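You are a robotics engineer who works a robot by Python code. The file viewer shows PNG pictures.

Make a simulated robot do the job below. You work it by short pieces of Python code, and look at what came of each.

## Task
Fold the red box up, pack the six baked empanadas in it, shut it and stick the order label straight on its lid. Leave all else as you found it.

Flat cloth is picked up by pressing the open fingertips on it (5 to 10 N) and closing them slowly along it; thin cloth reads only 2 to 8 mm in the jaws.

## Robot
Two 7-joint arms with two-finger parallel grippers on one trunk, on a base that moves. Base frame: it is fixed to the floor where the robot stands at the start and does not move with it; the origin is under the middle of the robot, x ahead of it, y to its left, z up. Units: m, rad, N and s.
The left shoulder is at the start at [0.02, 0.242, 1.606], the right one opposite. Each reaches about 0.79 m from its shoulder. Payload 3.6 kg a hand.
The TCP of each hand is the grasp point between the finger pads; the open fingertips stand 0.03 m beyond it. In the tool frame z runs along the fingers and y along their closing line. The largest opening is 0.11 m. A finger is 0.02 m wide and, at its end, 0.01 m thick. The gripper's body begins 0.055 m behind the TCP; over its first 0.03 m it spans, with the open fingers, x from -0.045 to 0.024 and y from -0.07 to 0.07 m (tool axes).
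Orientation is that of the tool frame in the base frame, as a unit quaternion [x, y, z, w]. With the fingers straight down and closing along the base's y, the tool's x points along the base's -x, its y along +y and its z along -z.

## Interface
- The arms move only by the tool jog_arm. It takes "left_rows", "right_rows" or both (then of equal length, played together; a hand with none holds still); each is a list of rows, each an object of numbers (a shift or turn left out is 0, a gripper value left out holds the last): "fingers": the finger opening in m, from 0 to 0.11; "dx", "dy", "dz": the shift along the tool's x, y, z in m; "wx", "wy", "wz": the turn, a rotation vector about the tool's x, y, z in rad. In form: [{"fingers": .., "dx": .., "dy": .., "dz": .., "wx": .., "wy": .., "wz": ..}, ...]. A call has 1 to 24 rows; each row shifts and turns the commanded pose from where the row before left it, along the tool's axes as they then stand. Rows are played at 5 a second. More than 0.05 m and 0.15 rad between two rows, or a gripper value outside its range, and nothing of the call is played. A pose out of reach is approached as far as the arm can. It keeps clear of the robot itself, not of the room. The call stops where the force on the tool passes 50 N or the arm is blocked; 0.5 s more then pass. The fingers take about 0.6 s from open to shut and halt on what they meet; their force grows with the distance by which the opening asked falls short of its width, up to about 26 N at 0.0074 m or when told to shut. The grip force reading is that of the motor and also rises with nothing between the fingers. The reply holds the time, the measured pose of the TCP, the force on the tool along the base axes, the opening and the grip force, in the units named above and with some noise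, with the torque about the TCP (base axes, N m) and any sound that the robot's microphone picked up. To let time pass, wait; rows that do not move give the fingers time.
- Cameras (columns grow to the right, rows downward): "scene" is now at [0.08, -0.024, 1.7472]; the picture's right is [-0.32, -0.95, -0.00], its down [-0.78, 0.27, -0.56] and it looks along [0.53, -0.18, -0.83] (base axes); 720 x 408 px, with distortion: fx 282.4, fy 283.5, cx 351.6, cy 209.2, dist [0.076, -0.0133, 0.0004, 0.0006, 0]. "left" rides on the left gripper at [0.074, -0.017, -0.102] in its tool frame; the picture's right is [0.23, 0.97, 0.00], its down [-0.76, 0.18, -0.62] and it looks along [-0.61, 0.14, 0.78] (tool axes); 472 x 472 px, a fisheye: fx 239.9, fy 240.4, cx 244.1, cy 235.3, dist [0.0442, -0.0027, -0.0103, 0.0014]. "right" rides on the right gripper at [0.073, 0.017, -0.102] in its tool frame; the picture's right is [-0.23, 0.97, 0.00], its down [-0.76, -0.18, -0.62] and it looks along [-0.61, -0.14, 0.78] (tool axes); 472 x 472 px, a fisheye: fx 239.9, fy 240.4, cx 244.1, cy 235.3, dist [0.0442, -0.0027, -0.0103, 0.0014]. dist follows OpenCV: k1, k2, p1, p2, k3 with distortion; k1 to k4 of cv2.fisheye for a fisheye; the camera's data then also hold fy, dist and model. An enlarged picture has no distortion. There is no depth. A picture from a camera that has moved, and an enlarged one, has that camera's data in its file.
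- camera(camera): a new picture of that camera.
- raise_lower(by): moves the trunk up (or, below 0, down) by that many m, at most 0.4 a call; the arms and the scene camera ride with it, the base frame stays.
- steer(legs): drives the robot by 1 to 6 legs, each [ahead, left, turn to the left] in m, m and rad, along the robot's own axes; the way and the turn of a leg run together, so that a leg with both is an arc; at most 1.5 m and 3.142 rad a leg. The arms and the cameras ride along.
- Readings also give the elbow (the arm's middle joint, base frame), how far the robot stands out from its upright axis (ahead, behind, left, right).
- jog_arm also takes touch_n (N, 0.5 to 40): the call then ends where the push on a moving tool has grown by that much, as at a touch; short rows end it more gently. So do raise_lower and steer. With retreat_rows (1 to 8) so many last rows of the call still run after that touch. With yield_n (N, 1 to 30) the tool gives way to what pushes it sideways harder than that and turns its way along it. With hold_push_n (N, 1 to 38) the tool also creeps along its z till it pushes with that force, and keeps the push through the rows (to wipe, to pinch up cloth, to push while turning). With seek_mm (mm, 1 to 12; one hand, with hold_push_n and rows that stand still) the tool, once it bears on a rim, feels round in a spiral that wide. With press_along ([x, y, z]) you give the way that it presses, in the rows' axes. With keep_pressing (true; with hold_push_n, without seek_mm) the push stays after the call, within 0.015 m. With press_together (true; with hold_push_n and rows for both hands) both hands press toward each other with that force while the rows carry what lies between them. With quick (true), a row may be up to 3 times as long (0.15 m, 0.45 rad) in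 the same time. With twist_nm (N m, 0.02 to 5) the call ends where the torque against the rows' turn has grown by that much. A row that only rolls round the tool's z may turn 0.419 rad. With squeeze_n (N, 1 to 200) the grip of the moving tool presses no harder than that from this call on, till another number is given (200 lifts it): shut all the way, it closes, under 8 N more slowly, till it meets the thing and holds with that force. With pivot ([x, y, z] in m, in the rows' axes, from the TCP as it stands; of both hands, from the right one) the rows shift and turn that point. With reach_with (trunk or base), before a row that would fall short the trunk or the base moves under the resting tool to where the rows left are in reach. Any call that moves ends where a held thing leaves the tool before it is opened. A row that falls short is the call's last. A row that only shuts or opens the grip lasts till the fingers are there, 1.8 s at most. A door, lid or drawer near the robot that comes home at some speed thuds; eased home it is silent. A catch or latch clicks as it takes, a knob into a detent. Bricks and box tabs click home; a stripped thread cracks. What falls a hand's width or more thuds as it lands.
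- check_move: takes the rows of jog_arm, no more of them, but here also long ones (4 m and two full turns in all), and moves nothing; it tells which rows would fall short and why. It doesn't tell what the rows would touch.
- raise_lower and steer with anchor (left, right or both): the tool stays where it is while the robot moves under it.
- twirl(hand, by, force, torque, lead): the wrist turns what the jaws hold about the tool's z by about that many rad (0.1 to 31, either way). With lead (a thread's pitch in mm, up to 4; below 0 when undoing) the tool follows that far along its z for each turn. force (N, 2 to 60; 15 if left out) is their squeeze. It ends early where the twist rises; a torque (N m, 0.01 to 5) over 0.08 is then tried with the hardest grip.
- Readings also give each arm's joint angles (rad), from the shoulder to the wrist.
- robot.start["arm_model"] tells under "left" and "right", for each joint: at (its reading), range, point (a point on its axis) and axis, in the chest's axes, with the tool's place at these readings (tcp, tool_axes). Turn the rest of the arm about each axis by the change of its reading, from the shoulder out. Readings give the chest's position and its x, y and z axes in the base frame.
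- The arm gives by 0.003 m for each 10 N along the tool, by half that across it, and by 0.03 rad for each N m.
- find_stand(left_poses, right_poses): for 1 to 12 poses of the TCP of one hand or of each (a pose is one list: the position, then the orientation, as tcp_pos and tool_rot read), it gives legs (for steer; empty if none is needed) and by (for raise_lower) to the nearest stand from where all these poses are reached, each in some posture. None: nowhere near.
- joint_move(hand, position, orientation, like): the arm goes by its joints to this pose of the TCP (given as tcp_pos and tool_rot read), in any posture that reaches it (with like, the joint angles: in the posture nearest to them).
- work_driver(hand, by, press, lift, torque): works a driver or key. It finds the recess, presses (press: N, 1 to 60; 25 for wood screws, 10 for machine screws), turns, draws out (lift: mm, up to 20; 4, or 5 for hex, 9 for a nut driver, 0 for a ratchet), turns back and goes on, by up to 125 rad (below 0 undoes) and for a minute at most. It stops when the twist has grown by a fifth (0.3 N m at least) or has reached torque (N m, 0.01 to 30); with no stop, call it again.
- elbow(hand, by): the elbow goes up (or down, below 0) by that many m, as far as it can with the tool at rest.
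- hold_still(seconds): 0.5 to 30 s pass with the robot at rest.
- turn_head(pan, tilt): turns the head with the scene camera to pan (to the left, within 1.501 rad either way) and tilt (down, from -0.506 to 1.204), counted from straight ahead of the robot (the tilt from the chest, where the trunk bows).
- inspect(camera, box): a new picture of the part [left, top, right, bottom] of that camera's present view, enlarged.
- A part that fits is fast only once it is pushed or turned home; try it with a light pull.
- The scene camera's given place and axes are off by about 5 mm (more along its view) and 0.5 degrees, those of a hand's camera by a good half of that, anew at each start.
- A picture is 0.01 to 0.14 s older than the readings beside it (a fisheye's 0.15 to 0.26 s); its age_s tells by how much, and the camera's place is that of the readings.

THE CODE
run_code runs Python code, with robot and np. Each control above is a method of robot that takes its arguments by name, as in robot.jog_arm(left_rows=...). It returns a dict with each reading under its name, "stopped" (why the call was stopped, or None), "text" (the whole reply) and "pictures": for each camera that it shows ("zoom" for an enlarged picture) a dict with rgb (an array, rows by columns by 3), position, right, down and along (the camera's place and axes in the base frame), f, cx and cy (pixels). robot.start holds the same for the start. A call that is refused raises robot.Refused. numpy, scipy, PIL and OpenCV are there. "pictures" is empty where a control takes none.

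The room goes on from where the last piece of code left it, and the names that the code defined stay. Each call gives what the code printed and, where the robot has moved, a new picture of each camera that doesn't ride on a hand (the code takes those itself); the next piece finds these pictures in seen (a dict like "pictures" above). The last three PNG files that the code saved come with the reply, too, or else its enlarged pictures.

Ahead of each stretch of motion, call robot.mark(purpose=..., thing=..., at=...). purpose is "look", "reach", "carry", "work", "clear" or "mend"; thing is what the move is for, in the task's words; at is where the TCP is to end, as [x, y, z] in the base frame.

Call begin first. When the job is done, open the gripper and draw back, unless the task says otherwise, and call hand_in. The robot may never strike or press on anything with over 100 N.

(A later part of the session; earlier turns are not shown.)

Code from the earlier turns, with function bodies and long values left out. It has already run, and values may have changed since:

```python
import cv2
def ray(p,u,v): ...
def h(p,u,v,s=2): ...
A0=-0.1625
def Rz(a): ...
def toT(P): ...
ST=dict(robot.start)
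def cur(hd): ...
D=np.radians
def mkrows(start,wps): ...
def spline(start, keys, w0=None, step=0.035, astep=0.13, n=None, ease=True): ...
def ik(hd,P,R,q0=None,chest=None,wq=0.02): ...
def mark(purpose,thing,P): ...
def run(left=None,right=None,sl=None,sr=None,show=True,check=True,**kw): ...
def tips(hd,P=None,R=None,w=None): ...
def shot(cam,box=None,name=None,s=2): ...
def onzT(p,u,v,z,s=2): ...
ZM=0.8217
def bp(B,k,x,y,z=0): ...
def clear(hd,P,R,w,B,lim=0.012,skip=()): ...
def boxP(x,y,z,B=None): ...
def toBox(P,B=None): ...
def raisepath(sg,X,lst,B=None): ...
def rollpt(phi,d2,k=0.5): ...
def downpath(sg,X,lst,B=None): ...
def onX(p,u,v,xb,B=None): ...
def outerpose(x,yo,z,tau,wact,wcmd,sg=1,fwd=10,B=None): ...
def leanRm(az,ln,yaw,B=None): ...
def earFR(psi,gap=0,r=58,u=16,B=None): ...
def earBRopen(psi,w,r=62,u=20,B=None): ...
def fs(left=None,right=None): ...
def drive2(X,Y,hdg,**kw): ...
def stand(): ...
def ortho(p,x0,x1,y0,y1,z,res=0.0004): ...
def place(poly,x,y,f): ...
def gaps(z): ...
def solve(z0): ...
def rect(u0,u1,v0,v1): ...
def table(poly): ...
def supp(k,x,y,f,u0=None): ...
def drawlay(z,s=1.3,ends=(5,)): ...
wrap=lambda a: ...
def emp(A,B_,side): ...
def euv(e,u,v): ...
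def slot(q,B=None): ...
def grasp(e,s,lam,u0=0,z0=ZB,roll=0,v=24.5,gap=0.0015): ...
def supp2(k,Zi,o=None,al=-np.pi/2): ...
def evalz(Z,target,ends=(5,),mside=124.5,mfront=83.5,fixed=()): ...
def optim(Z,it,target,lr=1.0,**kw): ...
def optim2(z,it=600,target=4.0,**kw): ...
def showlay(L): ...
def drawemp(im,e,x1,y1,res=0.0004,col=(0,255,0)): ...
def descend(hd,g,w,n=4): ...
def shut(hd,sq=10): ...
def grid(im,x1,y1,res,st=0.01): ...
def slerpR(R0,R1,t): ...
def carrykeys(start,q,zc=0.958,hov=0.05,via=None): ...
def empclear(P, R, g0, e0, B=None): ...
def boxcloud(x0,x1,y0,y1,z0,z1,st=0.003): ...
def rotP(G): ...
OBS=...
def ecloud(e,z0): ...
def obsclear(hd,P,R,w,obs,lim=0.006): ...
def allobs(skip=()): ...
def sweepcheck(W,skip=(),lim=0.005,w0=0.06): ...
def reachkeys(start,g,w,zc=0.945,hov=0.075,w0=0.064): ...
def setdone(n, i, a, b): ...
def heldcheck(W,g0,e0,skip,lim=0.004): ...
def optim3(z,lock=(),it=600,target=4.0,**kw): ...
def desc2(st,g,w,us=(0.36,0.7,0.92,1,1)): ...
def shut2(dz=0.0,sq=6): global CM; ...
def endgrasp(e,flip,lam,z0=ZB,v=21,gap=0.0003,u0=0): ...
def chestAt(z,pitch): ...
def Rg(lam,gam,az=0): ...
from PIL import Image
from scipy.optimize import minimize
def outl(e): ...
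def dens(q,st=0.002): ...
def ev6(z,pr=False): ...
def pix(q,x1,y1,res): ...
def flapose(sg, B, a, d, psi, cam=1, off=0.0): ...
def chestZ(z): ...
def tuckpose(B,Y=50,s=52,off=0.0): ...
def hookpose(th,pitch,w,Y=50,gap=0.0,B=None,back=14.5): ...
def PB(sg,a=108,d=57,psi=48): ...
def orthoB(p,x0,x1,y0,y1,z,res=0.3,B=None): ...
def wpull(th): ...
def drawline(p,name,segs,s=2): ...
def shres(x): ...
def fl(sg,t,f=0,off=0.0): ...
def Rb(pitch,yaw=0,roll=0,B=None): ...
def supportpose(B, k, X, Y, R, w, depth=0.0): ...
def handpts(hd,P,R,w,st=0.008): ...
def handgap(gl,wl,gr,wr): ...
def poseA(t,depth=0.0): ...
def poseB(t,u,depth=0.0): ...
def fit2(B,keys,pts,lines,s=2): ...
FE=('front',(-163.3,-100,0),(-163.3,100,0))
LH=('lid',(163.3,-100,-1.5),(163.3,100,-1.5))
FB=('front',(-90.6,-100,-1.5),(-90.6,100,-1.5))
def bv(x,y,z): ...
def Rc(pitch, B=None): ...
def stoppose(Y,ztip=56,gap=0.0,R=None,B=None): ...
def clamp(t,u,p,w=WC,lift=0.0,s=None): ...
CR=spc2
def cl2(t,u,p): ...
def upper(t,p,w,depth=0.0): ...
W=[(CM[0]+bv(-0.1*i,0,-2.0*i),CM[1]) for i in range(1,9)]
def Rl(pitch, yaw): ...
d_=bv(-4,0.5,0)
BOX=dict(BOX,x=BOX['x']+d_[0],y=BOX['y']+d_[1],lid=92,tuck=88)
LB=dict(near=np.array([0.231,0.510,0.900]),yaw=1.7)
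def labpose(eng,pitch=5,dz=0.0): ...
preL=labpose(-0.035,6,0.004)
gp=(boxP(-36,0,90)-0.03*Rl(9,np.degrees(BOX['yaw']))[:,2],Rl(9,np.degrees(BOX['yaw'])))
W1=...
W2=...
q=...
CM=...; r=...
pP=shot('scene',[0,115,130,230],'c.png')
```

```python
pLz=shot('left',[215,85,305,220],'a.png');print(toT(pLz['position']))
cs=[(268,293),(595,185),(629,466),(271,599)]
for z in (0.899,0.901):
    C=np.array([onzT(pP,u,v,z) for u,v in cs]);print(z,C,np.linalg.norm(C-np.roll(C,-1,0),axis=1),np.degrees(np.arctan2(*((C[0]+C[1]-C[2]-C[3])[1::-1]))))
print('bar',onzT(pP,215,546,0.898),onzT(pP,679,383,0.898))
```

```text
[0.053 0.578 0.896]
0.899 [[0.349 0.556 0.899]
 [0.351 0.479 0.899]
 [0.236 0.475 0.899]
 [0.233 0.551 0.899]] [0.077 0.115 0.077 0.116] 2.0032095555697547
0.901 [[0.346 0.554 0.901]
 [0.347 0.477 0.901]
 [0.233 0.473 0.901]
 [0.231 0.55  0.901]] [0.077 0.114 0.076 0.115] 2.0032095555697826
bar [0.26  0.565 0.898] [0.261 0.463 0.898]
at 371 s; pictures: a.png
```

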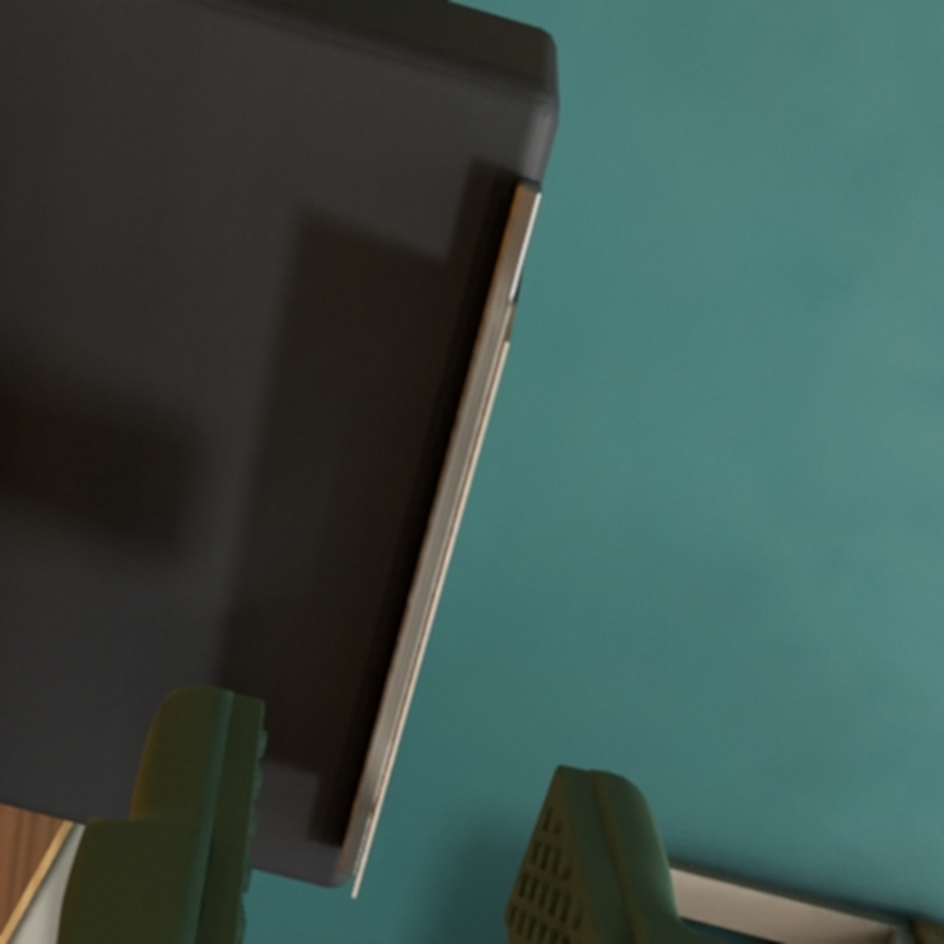

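```python
def rayT(p,u,v,s=2):
    o,d=ray(*h(p,u,v,s));return toT(o),Rz(-A0)@d
def tri2(*obs):
    A=np.zeros((3,3));b=np.zeros(3);R_=[rayT(*o) for o in obs]
    for o,d in R_: d=d/np.linalg.norm(d);M=np.eye(3)-np.outer(d,d);A+=M;b+=M@o
    P=np.linalg.solve(A,b);return P,[round(float(np.linalg.norm(np.cross(P-o,d/np.linalg.norm(d))))*1000,1) for o,d in R_]
np.set_printoptions(precision=4)
NL,e1=tri2((pP,271,599),(pLz,507,342));NR,e2=tri2((pP,629,466),(pLz,355,897));print(NL,e1,NR,e2,np.linalg.norm(NL-NR))
BLc,e3=tri2((pP,215,546),(pLz,541,193));print('bar left top',BLc,e3)
# in the hand's own frame: rays of the two corners cut with the known width
for u,v in ((507,342),(355,897)):
    o,d=rayT(pLz,u,v);print([np.round(o+d*(X-o[0])/d[0],4) for X in (0.230,0.234,0.238)])
print(cur('left')[0],tips('left'))
```

```text
[0.229  0.5485 0.9023] [0.0, 0.0] [0.2315 0.4725 0.9025] [0.1, 0.1] 0.0760761847318752
bar left top [0.2541 0.561  0.9023] [0.1, 0.1]
[array([0.23  , 0.5483, 0.9023]), array([0.234 , 0.5477, 0.9025]), array([0.238 , 0.547 , 0.9027])]
[array([0.23  , 0.4734, 0.9025]), array([0.234 , 0.471 , 0.9026]), array([0.238 , 0.4687, 0.9028])]
[0.1654 0.5068 0.9064] [array([0.1968, 0.5078, 0.9183]), array([0.1936, 0.5077, 0.8881])]
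at 371 s; pictures: none, as the robot has not moved
```

```python
LB=dict(near=np.array([0.2302,0.5105,0.9024]),yaw=1.9)
gLb=labpose(0.019,4.5,-0.0006);gc=(gLb[0]+[0.0006,0.001,0.0006],gLb[1])
print(obsclear('left',gLb[0],gLb[1],0.02,{'board':OBS['board']},0.03))
W=desc2(CM,gc,0.022,us=(0.25,0.6,0.88,1,1))
r=run(left=W,sl=CM);CM=gc
print(gLb[0])
pLz=shot('left',[205,130,305,250],'a.png');pP=shot('scene',[0,115,130,230],'b.png')
```

```text
[(8.9, 'body', 'board')]
t=372.2 stopped=None
left P=[0.219  0.5098 0.9035] z=[ 0.997  0.03  -0.078] y=[0.078 0.008 0.997] F=[ 0.2  0.5 -0.2] T=[-0.01 -0.   -0.01] w=0.0220 g=0.1
right P=[ 0.1054 -0.0334  0.9069] z=[ 0.142 -0.011 -0.99 ] y=[0.099 0.995 0.003] F=[0.9 1.  1. ] T=[ 0.02 -0.06  0.03] w=0.0000 g=18.0
left joints allow a turn about the tool's z of: [4.363, -1.745]
stops so far: 1
[0.2193 0.5101 0.9042]
at 372 s; pictures: scene, a.png, b.png
```

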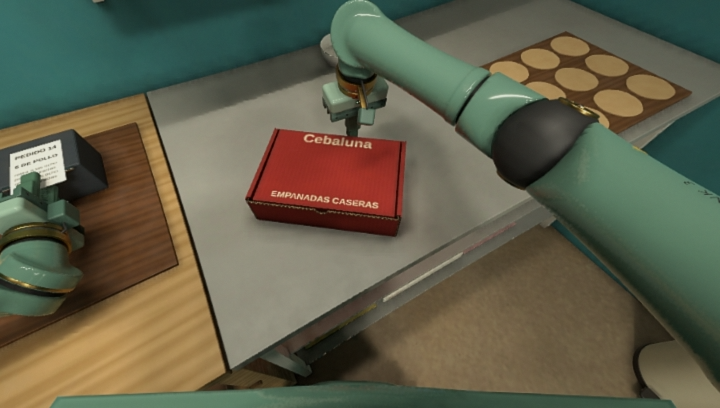

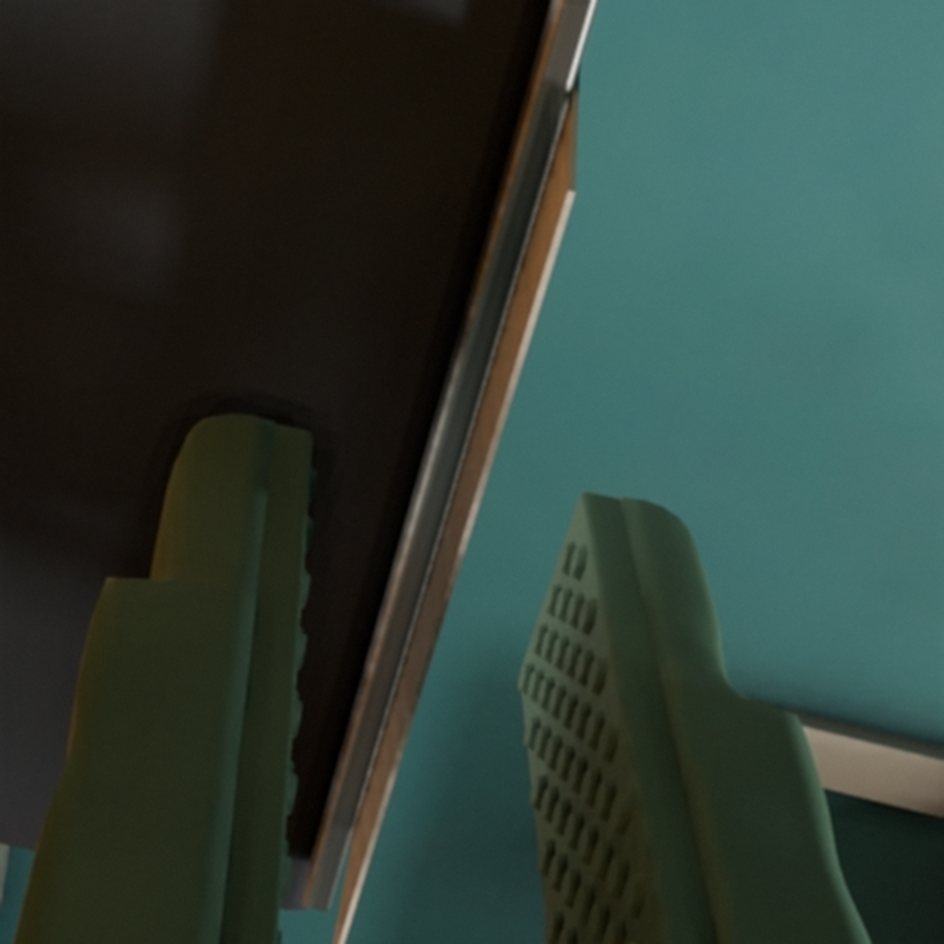

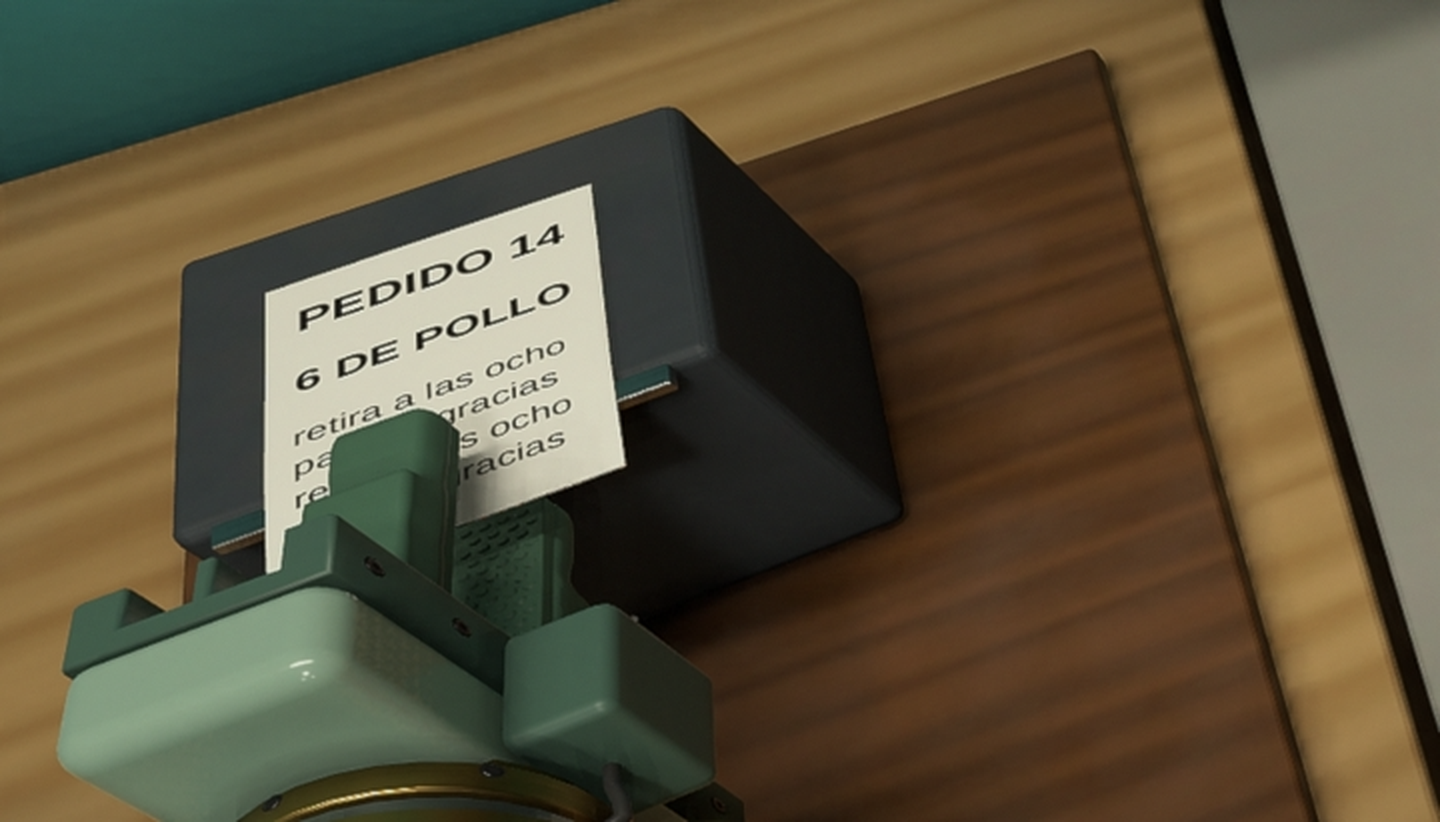

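```python
P_,R_=cur('left')
for nm,(u,v) in dict(tip_pad=(312,432),tip_out=(195,425),step_out=(105,579),step_in=(152,579),far_out=(20,930),utip_pad=(585,492),ustep_out=(797,715),ustep_in=(730,690)).items():
    o,d=rayT(pLz,u,v);o=R_.T@(o-P_);d=R_.T@d;print(nm,np.round((o+d*(0.01-o[0])/d[0])*1000,1))
gc2=(CM[0]+[0,0,0.001],CM[1])
r=run(left=[gc2+(0.008,),gc2+(0.0,),gc2+(0.0,),gc2+(0.0,)],sl=CM,squeeze_n=200);CM=gc2
pLz=shot('left',[205,90,305,250],'a.png');pP=shot('scene',[0,115,130,230],'b.png')
```

```text
tip_pad [ 10. -11.  30.]
tip_out [ 10.  -20.7  26.7]
step_out [ 10.  -24.8   0.4]
step_in [ 10.  -21.7   1.7]
far_out [ 10.  -24.9 -36.4]
utip_pad [10.  13.  29.8]
ustep_out [10.  26.8  0.8]
ustep_in [10.  21.8  2.4]
t=373.1 stopped=None
left P=[0.2198 0.5081 0.9067] z=[ 0.997  0.031 -0.069] y=[0.069 0.006 0.998] F=[0.1 1.5 4.8] T=[ 0.04 -0.24 -0.27] w=0.0003 g=26.3
right P=[ 0.1051 -0.0333  0.9069] z=[ 0.142 -0.011 -0.99 ] y=[0.099 0.995 0.003] F=[ 0.5 -0.5 -0.3] T=[-0.05 -0.03  0.04] w=0.0000 g=18.8
left joints allow a turn about the tool's z of: [4.363, -1.745]
stops so far: 1
at 373 s; pictures: scene, a.png, b.png
```

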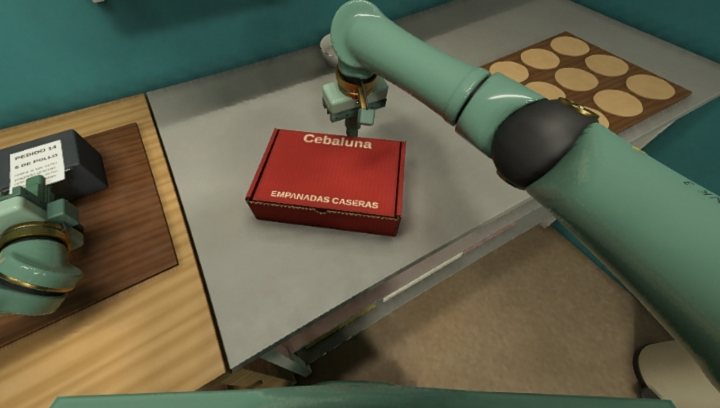

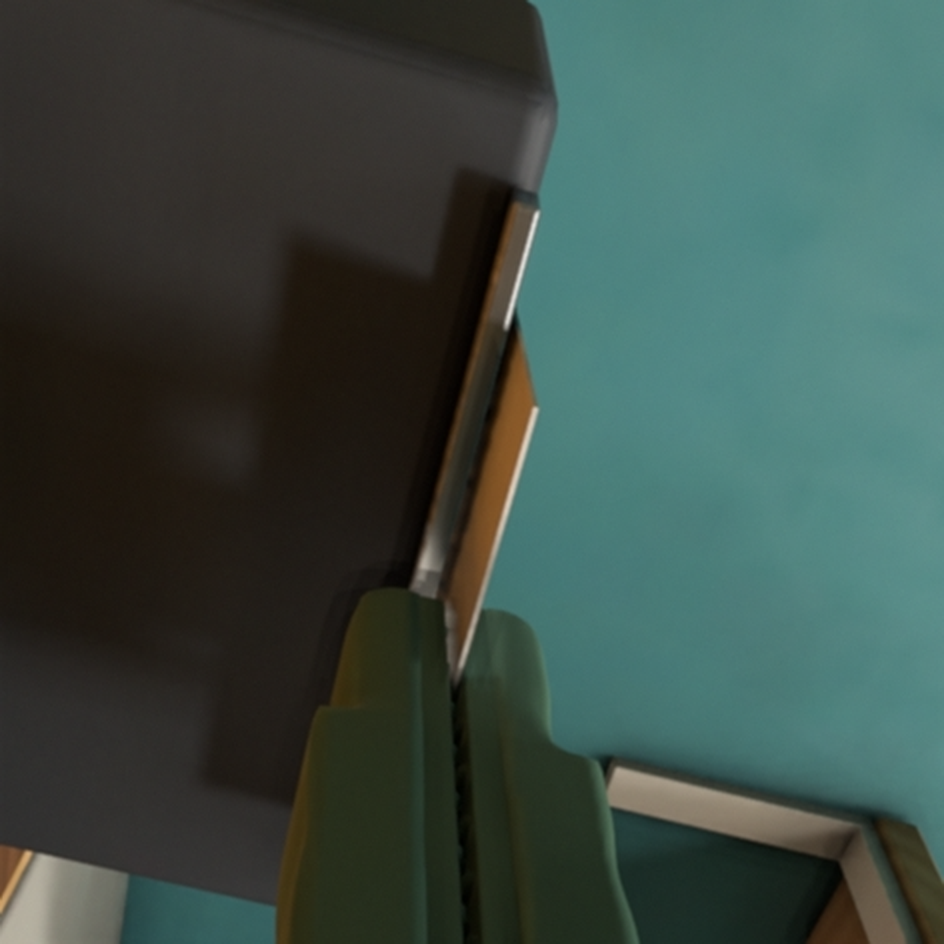

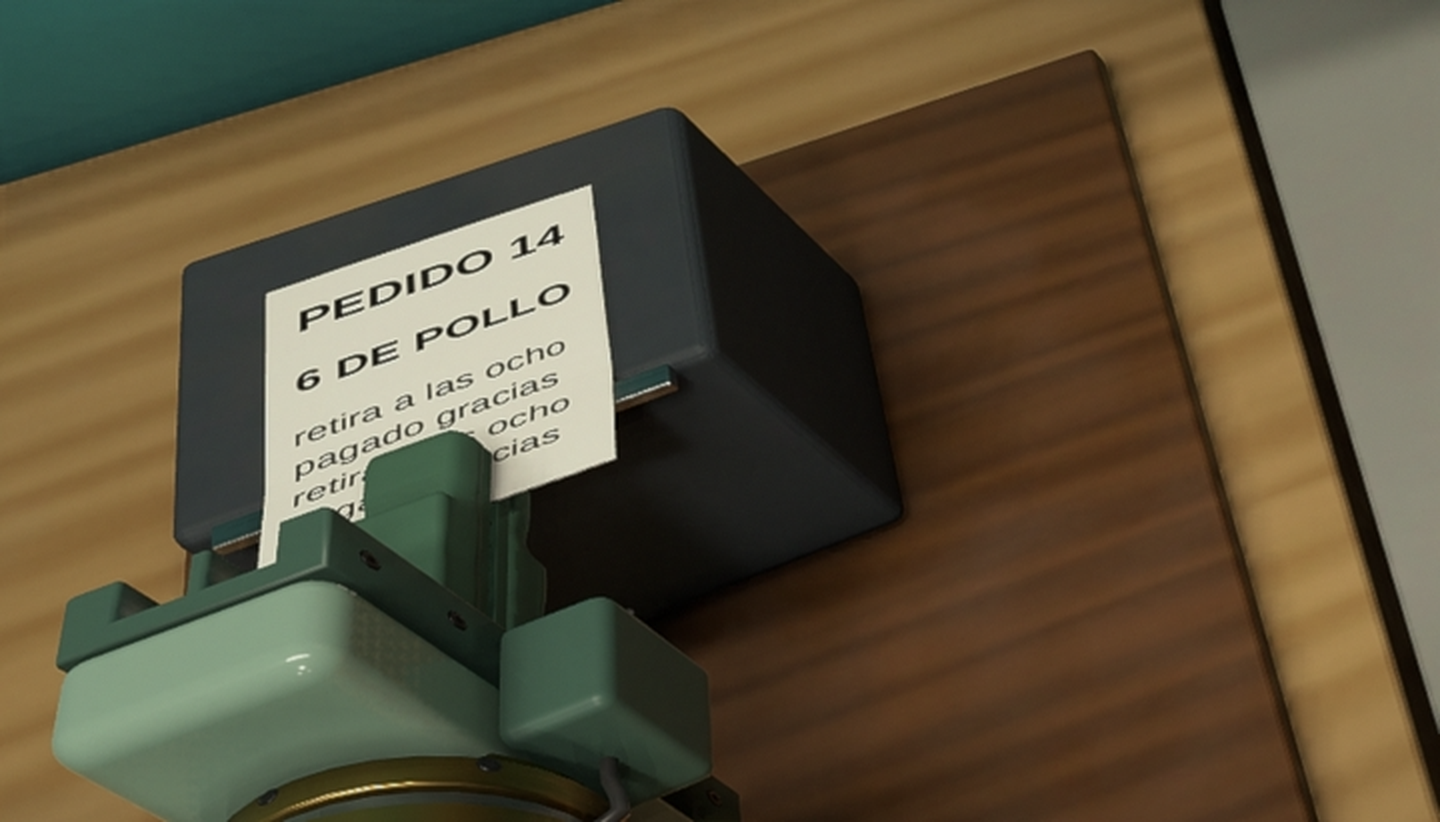

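```python
R_=CM[1];W=[(CM[0]+np.array(d)/1000,R_) for d in ((0,0.3,2.5),(-0.5,0.5,6),(-1.5,0.5,10),(-3,0.5,14),(-5,0.5,18))]
mark('carry','order label',boxP(-66,0,95))
r=run(left=W,sl=CM,touch_n=14)
print(W[-1][0])
pLz=shot('left',[205,70,305,230],'a.png');pP=shot('scene',[0,115,130,230],'b.png')
```

```text
t=374.6 stopped=None
left P=[0.214  0.5095 0.9222] z=[ 0.996  0.03  -0.08 ] y=[0.079 0.01  0.997] F=[ 0.4 -0.8  0.6] T=[ 0.01 -0.01  0.03] w=0.0003 g=25.7
right P=[ 0.1055 -0.0333  0.9068] z=[ 0.142 -0.011 -0.99 ] y=[0.099 0.995 0.003] F=[ 0.2 -0.3  0. ] T=[ 0.01 -0.02  0.  ] w=0.0000 g=18.5
left joints allow a turn about the tool's z of: [4.189, -1.745]
stops so far: 1
[0.2149 0.5116 0.9238]
at 375 s; pictures: scene, a.png, b.png
```

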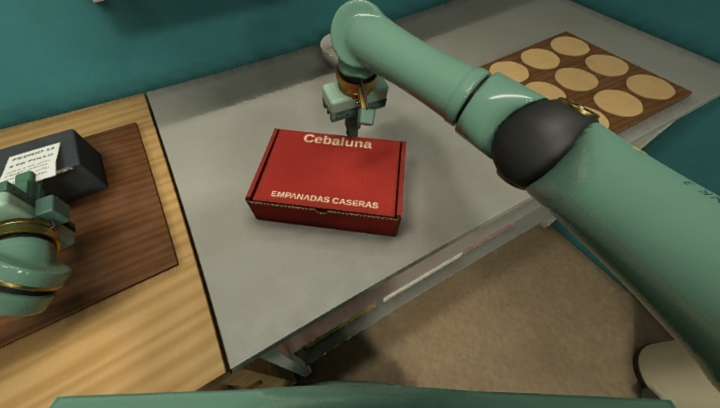

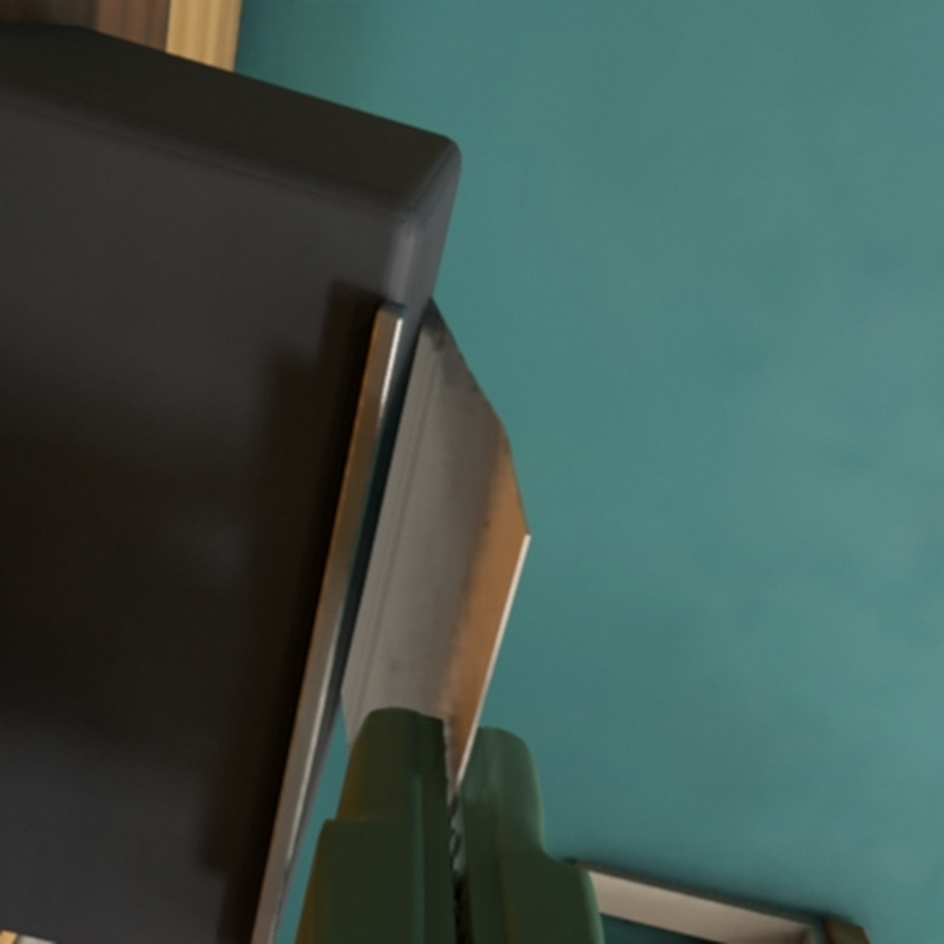

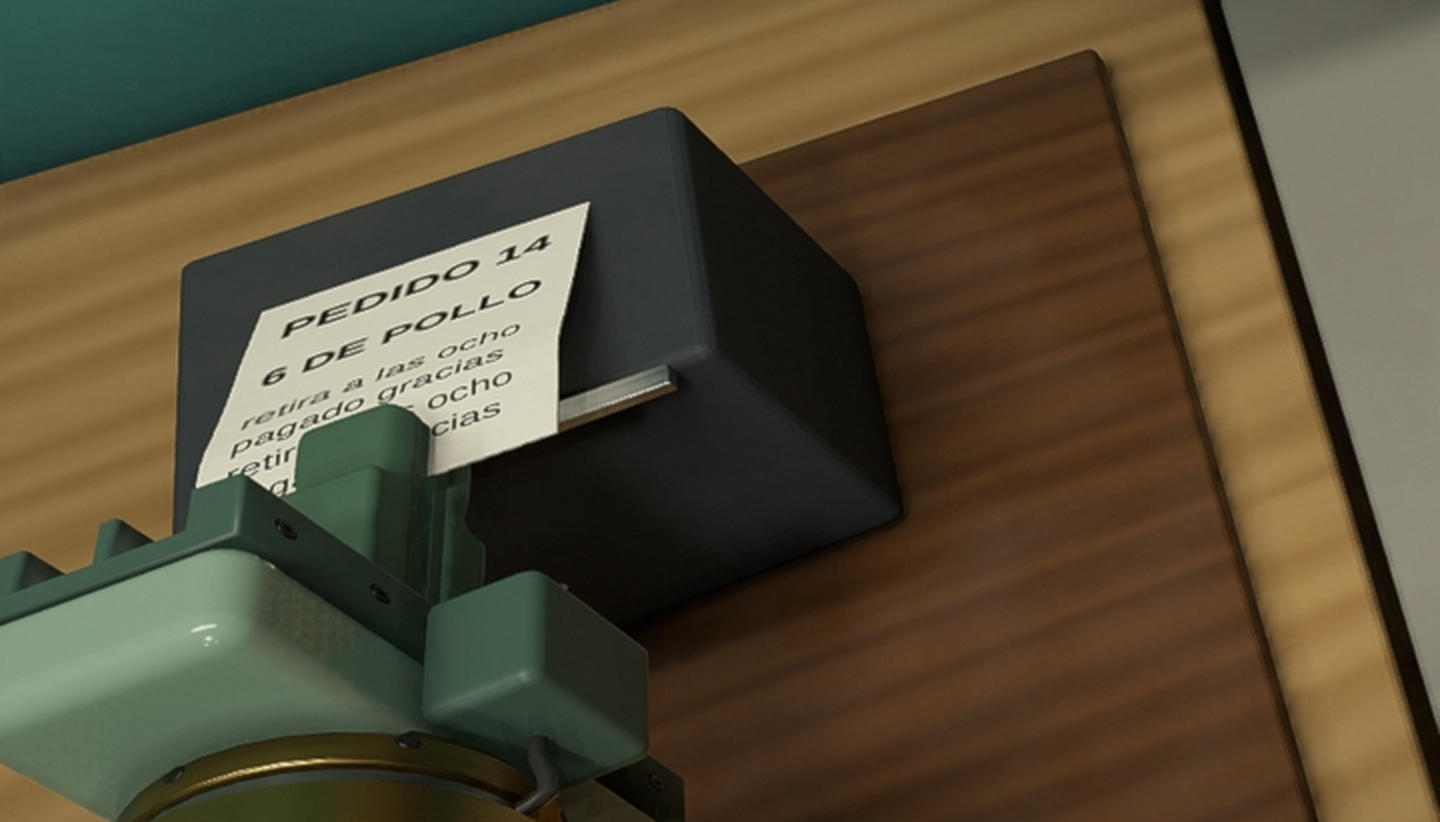

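```python
CM=W[-1]
W=spline(CM,[((0.208,0.507,0.955),Rl(4.5,1.5)),((0.195,0.47,0.982),Rl(4.5,-3)),((0.175,0.42,0.988),Rl(4.5,-8))],step=0.018)
print(len(W))
r=run(left=W,sl=CM);CM=W[-1][:2]
pLz=shot('left',[150,70,310,230],'a.png');pP=shot('scene',[0,70,200,260],'b.png')
```

```text
9
t=376.7 stopped=None
left P=[0.1739 0.4174 0.9884] z=[ 0.988 -0.138 -0.073] y=[ 0.074 -0.001  0.997] F=[-0.3 -0.2  0.1] T=[-0.02 -0.01  0.01] w=0.0003 g=25.8
right P=[ 0.1054 -0.0334  0.9068] z=[ 0.142 -0.011 -0.99 ] y=[0.099 0.995 0.003] F=[-0.5 -0.1 -0.2] T=[-0.02  0.01  0.  ] w=0.0000 g=19.1
left joints allow a turn about the tool's z of: [3.84, -2.094]
stops so far: 1
at 377 s; pictures: scene, a.png, b.png
```

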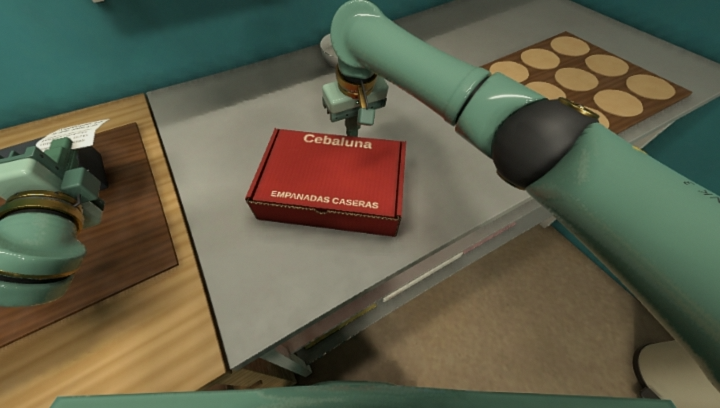

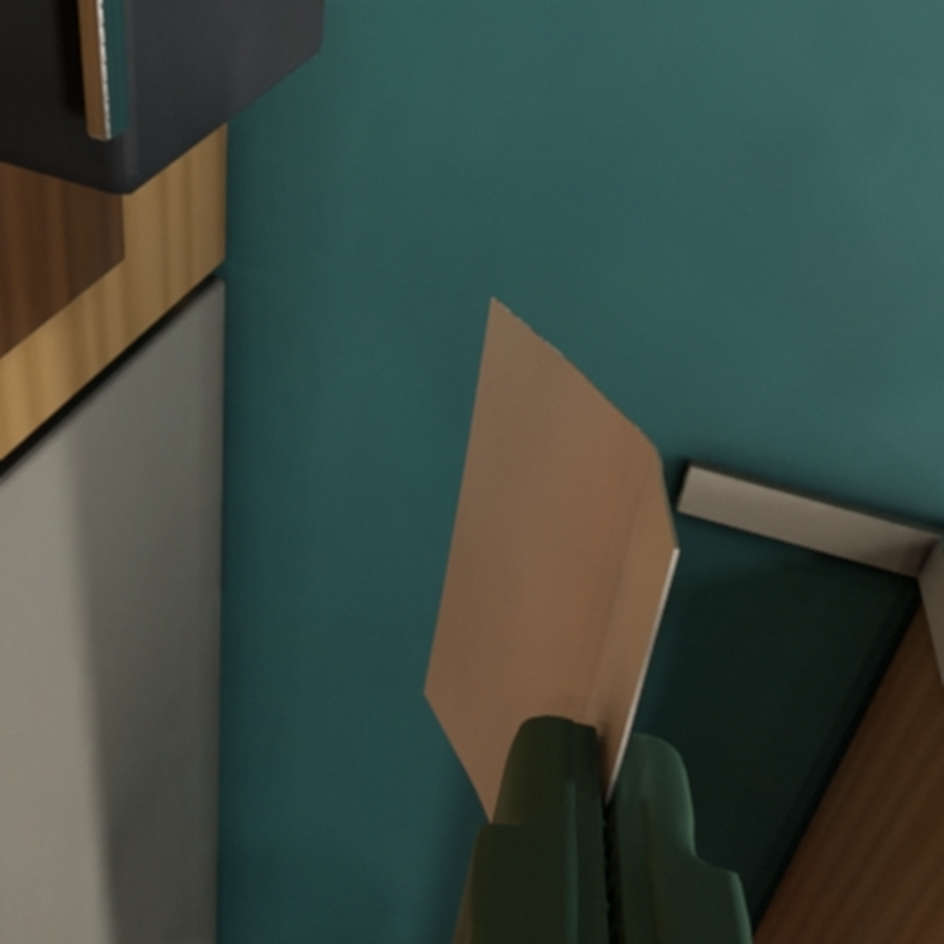

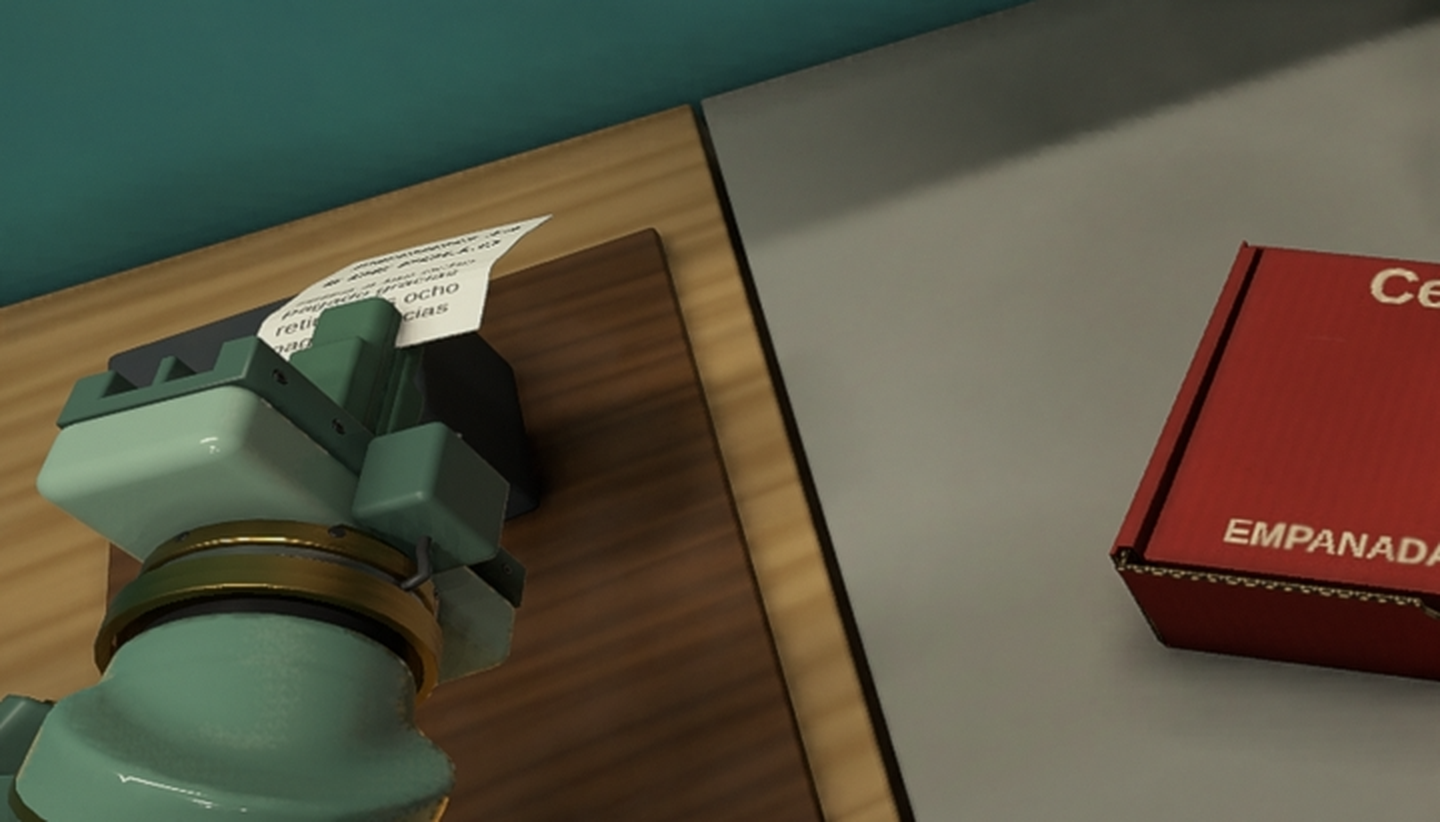

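```python
P_,R_=cur('left')
def intool(p,u,v,xp):
    o,d=rayT(p,u,v);o=R_.T@(o-P_);d=R_.T@d;return np.round((o+d*(xp-o[0])/d[0])*1000,1)
for xo in (0.0,0.002):
  print('offset',xo)
  for nm,(u,v,xp) in dict(nearL=(678,548,0.038),kink=(660,455,0.038),k2=(640,430,0.038),mid=(565,355,0.038),farL=(493,297,0.038),farR=(425,693,-0.038),rightedge=(490,818,-0.038),nearedge=(612,790,0.01)).items(): print(nm,intool(pLz,u,v,xp+xo))
FR,e=tri2((pLz,425,693),(pP,552,214));print('far right',R_.T@(FR-P_)*1000,e)
o,d=rayT(pP,479,330);o=R_.T@(o-P_);d=R_.T@d;print('near right',(o+d*(0-o[1])/d[1])*1000)
pS=shot('scene',[235,110,425,245],'a.png')
ptsS=[(pS,'sR',-92.5,-211.3,-1.5,1156,653),(pS,'sL',-92.5,211.3,-1.5,200,541),(pS,'sR',92.5,-211.3,-1.5,1184,187),(pS,'sL',92.5,211.3,-1.5,383,110),(pS,'lid',341,-126.7,-1.5,1113,647),(pS,'lid',341,126.7,-1.5,247,543),(pS,'lid',163.3,-126.7,-1.5,1147,191),(pS,'lid',163.3,126.7,-1.5,411,119)]
linS=[(pS,)+FE+(1090,659),(pS,)+FE+(300,566),(pS,)+LH+(500,127),(pS,)+LH+(1100,184),(pS,)+FB+(320,671),(pS,)+FB+(1090,767)]
BS_=fit2(BOX,['x','y','yaw','lid'],ptsS,linS);print(toBox([BS_['x'],BS_['y'],ZM]),np.degrees(BS_['yaw']))
im=orthoB(pS,-110,110,-150,150,73,0.25,B=BS_)
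for x in (-50,0,50): cv2.line(im,(0,int((110-x)/0.25)),(20,int((110-x)/0.25)),(0,255,255),1)
cv2.rectangle(im,(int((150-38)/0.25),int((110-60)/0.25)),(int((150+38)/0.25),int((110+54)/0.25)),(0,255,255),1)
Image.fromarray(im).save('b.png')
```

```text
offset 0.0
nearL [38.   1.4 21.8]
kink [38.   2.1 60.6]
k2 [38.  -0.1 72.1]
mid [ 38.  -11.2 111.9]
farL [ 38.  -25.5 149.8]
farR [-38.  -25.1 130.6]
rightedge [-38.   -8.   83.5]
nearedge [10.   1.  15.8]
offset 0.002
nearL [40.   0.3 15.1]
kink [40.   0.9 51.9]
k2 [40.  -1.2 62.8]
mid [ 40.  -11.7 100.5]
farL [ 40.  -25.3 136.4]
farR [-36.  -25.  126.5]
rightedge [-36.   -8.3  80.2]
nearedge [12.   0.4 12.1]
far right [-33.9562 -25.7867 120.9735] [1.0, 1.0]
near right [-37.3592   0.       7.7862]
{'x': 0.0352, 'y': 0.0548, 'yaw': -0.6583, 'lid': 93.9798} res mm [ 0.4  1.6 -0.9  0.9  0.1  0.7 -1.5  0.2 -0.8 -1.1  2.3 -0.5 -0.3 -2.6  1.1 -2.6 -1.5 -1.   2.2  1.6 -1.7 -1.8]
[-3.  -0.6  0. ] -37.71798698669171
at 377 s; pictures: a.png, b.png
```

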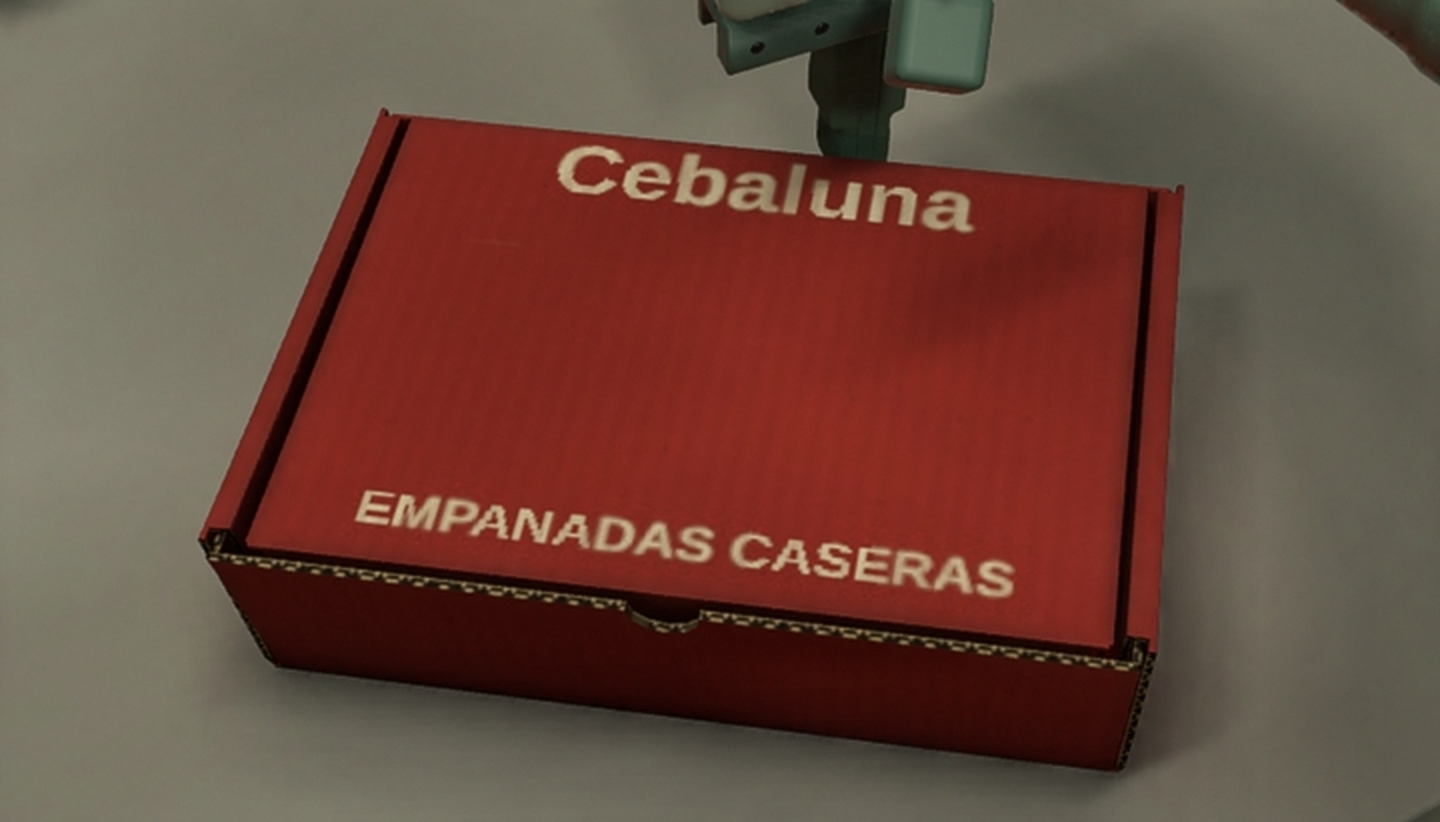

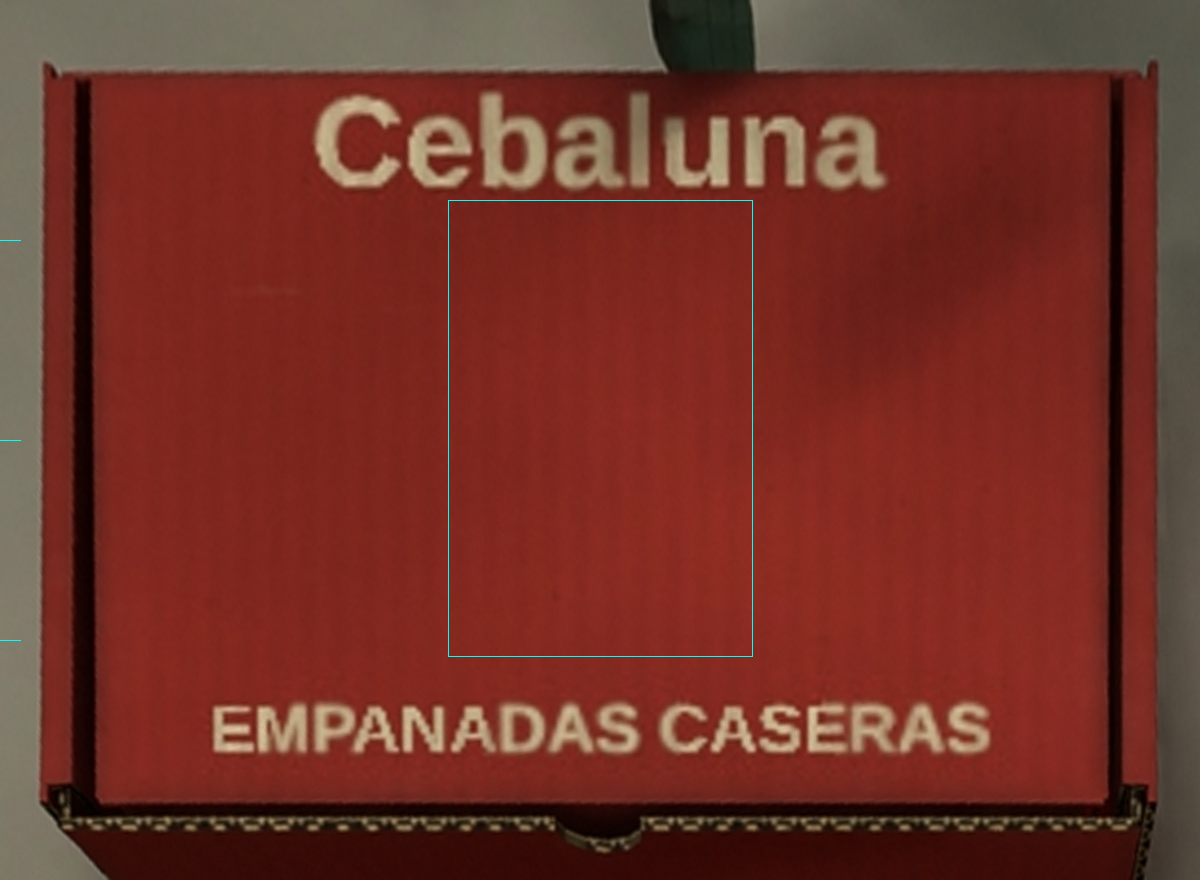

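```python
BOX=dict(BS_,lid=93.3,tuck=86)
def lidz(x,B=None): 
    B=B or BOX;a=bp(B,'lid',163.3,0,-1.5);b=bp(B,'lid',341,0,-1.5);a=toBox(a,B);b=toBox(b,B);return a[2]+(b[2]-a[2])*(x-a[0])/(b[0]-a[0])
print(lidz(58),lidz(0),lidz(-56))
SEG=38.0;KL=(2*np.cos(D(22)))/D(17)   # hinge stiffness in units of m g L
def chain(p,h1):
    # p: pitch of the held piece (deg); h1: height of the first hinge over the lid (mm), lid taken as level
    def E(a): t2=D(p)+a[0];t3=t2+a[1];return 0.5*KL*(a@a)-(1.5*np.sin(t2)+0.5*np.sin(t3))
    cons=[dict(type='ineq',fun=lambda a:(h1-SEG*np.sin(D(p)+a[0]))/SEG),dict(type='ineq',fun=lambda a:(h1-SEG*np.sin(D(p)+a[0])-SEG*np.sin(D(p)+a[0]+a[1]))/SEG)]
    a=minimize(E,[0.1,0.0],constraints=cons,method='SLSQP').x;t2=D(p)+a[0];t3=t2+a[1]
    return SEG*(np.cos(t2)+np.cos(t3)),SEG*(np.sin(t2)+np.sin(t3)),np.degrees(a)
XF=58.0
def laypose(p,htip,yaw=0.0,dy=0.0,dx=0.0):
    # htip: height of the pinch (finger tips) over the lid; p: pitch against the lid
    h1=htip-18*np.sin(D(p));run_,drop,a=chain(p,h1);X=XF-run_-18*np.cos(D(p))+dx
    R=Rl(p-1.8,np.degrees(BOX['yaw'])+yaw);T=boxP(X,dy,lidz(X)+htip)
    return T-0.03*R[:,2],R
for p,ht in ((7,48),(7,42),(7,36),(9,30),(12,23),(15,17),(17,13),(18,11.5)): print(p,ht,chain(p,ht-18*np.sin(D(p))),toBox(laypose(p,ht)[0]))
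hv=laypose(7,48)
W=spline(CM,[((0.115,0.285,0.98),slerpR(CM[1],hv[1],0.45)),((0.04,0.155,0.96),slerpR(CM[1],hv[1],0.88)),hv],step=0.03);print(len(W))
for w_ in W[-6:]: 
    far=w_[0]+w_[1]@np.array([0,-0.026,0.121]);print(toBox(w_[0]),'far',toBox(far),clear('left',w_[0],w_[1],0,BOX,0.02)[:1],handgap(w_,0,CR,0))
gE=laypose(18,11.5);print(clear('left',gE[0],gE[1],0.003,BOX,0.015))
print(robot.check_move(left_rows=mkrows(CM,W+[gE,(gE[0]-gE[1][:,2]*0.06,gE[1])]))['text'])
```

```text
73.11277433877322 71.28497467642093 69.52020258863251
7 48 (np.float64(68.44982218016102), np.float64(32.914761274730715), array([16.652,  4.058])) [-58.2   0.  121.1]
7 42 (np.float64(68.44890927967595), np.float64(32.916665293070345), array([16.6537,  4.0579])) [-58.2   0.  115.1]
7 36 (np.float64(68.44900856617964), np.float64(32.916579523534224), array([16.6547,  4.0556])) [-58.2   0.  109.1]
9 30 (np.float64(70.96640776279007), np.float64(27.18417948316483), array([11.2899,  1.3396])) [-60.5   0.  104.1]
12 23 (np.float64(73.50152125638417), np.float64(19.257588953614764), array([ 3.914 , -2.4647])) [-62.6  -0.   98.6]
15 17 (np.float64(74.88993587260914), np.float64(12.341256447533397), array([-2.7026, -5.8792])) [-63.5   0.   94.1]
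17 13 (np.float64(75.4135933282677), np.float64(7.737308773276202), array([-7.0841, -8.1158])) [-63.6   0.   91.1]
18 11.5 (np.float64(75.53323578875674), np.float64(5.93769410003483), array([-9.0104, -8.9896])) [-63.5  -0.   90.1]
15
[-60.3 116.1 143.9] far [ 57.2 129.5 107.3] [] []
[-58.   89.  139.5] far [ 59.9  97.6 102.8] [(18.7, 'body', 'front')] []
[-56.7  62.1 134.7] far [61.4 67.7 97.9] [(17.9, 'body', 'front')] []
[-56.7  35.1 129.1] far [61.4 38.2 92.3] [(18.1, 'body', 'front')] []
[-57.5  12.1 124. ] far [60.6 13.2 87.1] [(19.0, 'body', 'front')] []
[-58.2   0.  121.1] far [60.   0.  84.3] [(19.7, 'body', 'front')] [(57.7, 'tipp', 'R')]
[(1.0, 'tipm', 'lid'), (1.1, 'finm', 'lid'), (6.1, 'finm', 'front'), (8.1, 'finm', 'tuck'), (11.6, 'carm', 'front'), (13.0, 'tipp', 'lid')]
left hand would fall short: row 17 (row 17: the arm would meet the robot's body; short by 0.006 m and 0.0 rad; the last pose is in reach with the trunk moved by 0.05 m; with reach_with the robot looks for a place from which the rows are in reach)
at 377 s; pictures: scene
```

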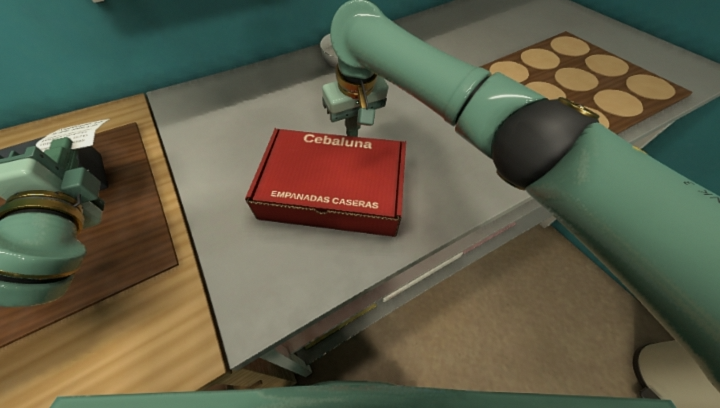

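```python
mark('carry','order label',gE[0])
r=run(left=W,sl=CM);CM=hv
print(toBox(cur('left')[0]),toBox(CM[0]))
pS=shot('scene',[235,110,425,245],'a.png');pLz=shot('left',[130,40,320,240],'b.png');pR=shot('right',None,'c.png')
```

```text
t=380.2 stopped=None
left P=[-0.0105  0.0883  0.9419] z=[ 0.787 -0.61  -0.089] y=[ 0.071 -0.055  0.996] F=[0.2 0.  0.5] T=[ 0.02 -0.01 -0.03] w=0.0003 g=25.7
right P=[ 0.1054 -0.0334  0.9068] z=[ 0.142 -0.011 -0.99 ] y=[0.099 0.995 0.003] F=[-0.7  1.8 -0.4] T=[-0.03  0.01 -0.03] w=0.0000 g=18.5
left joints allow a turn about the tool's z of: [5.061, -3.84]
stops so far: 1
[-56.6  -1.6 120.2] [-58.2   0.  121.1]
at 380 s; pictures: scene, a.png, b.png, c.png
```

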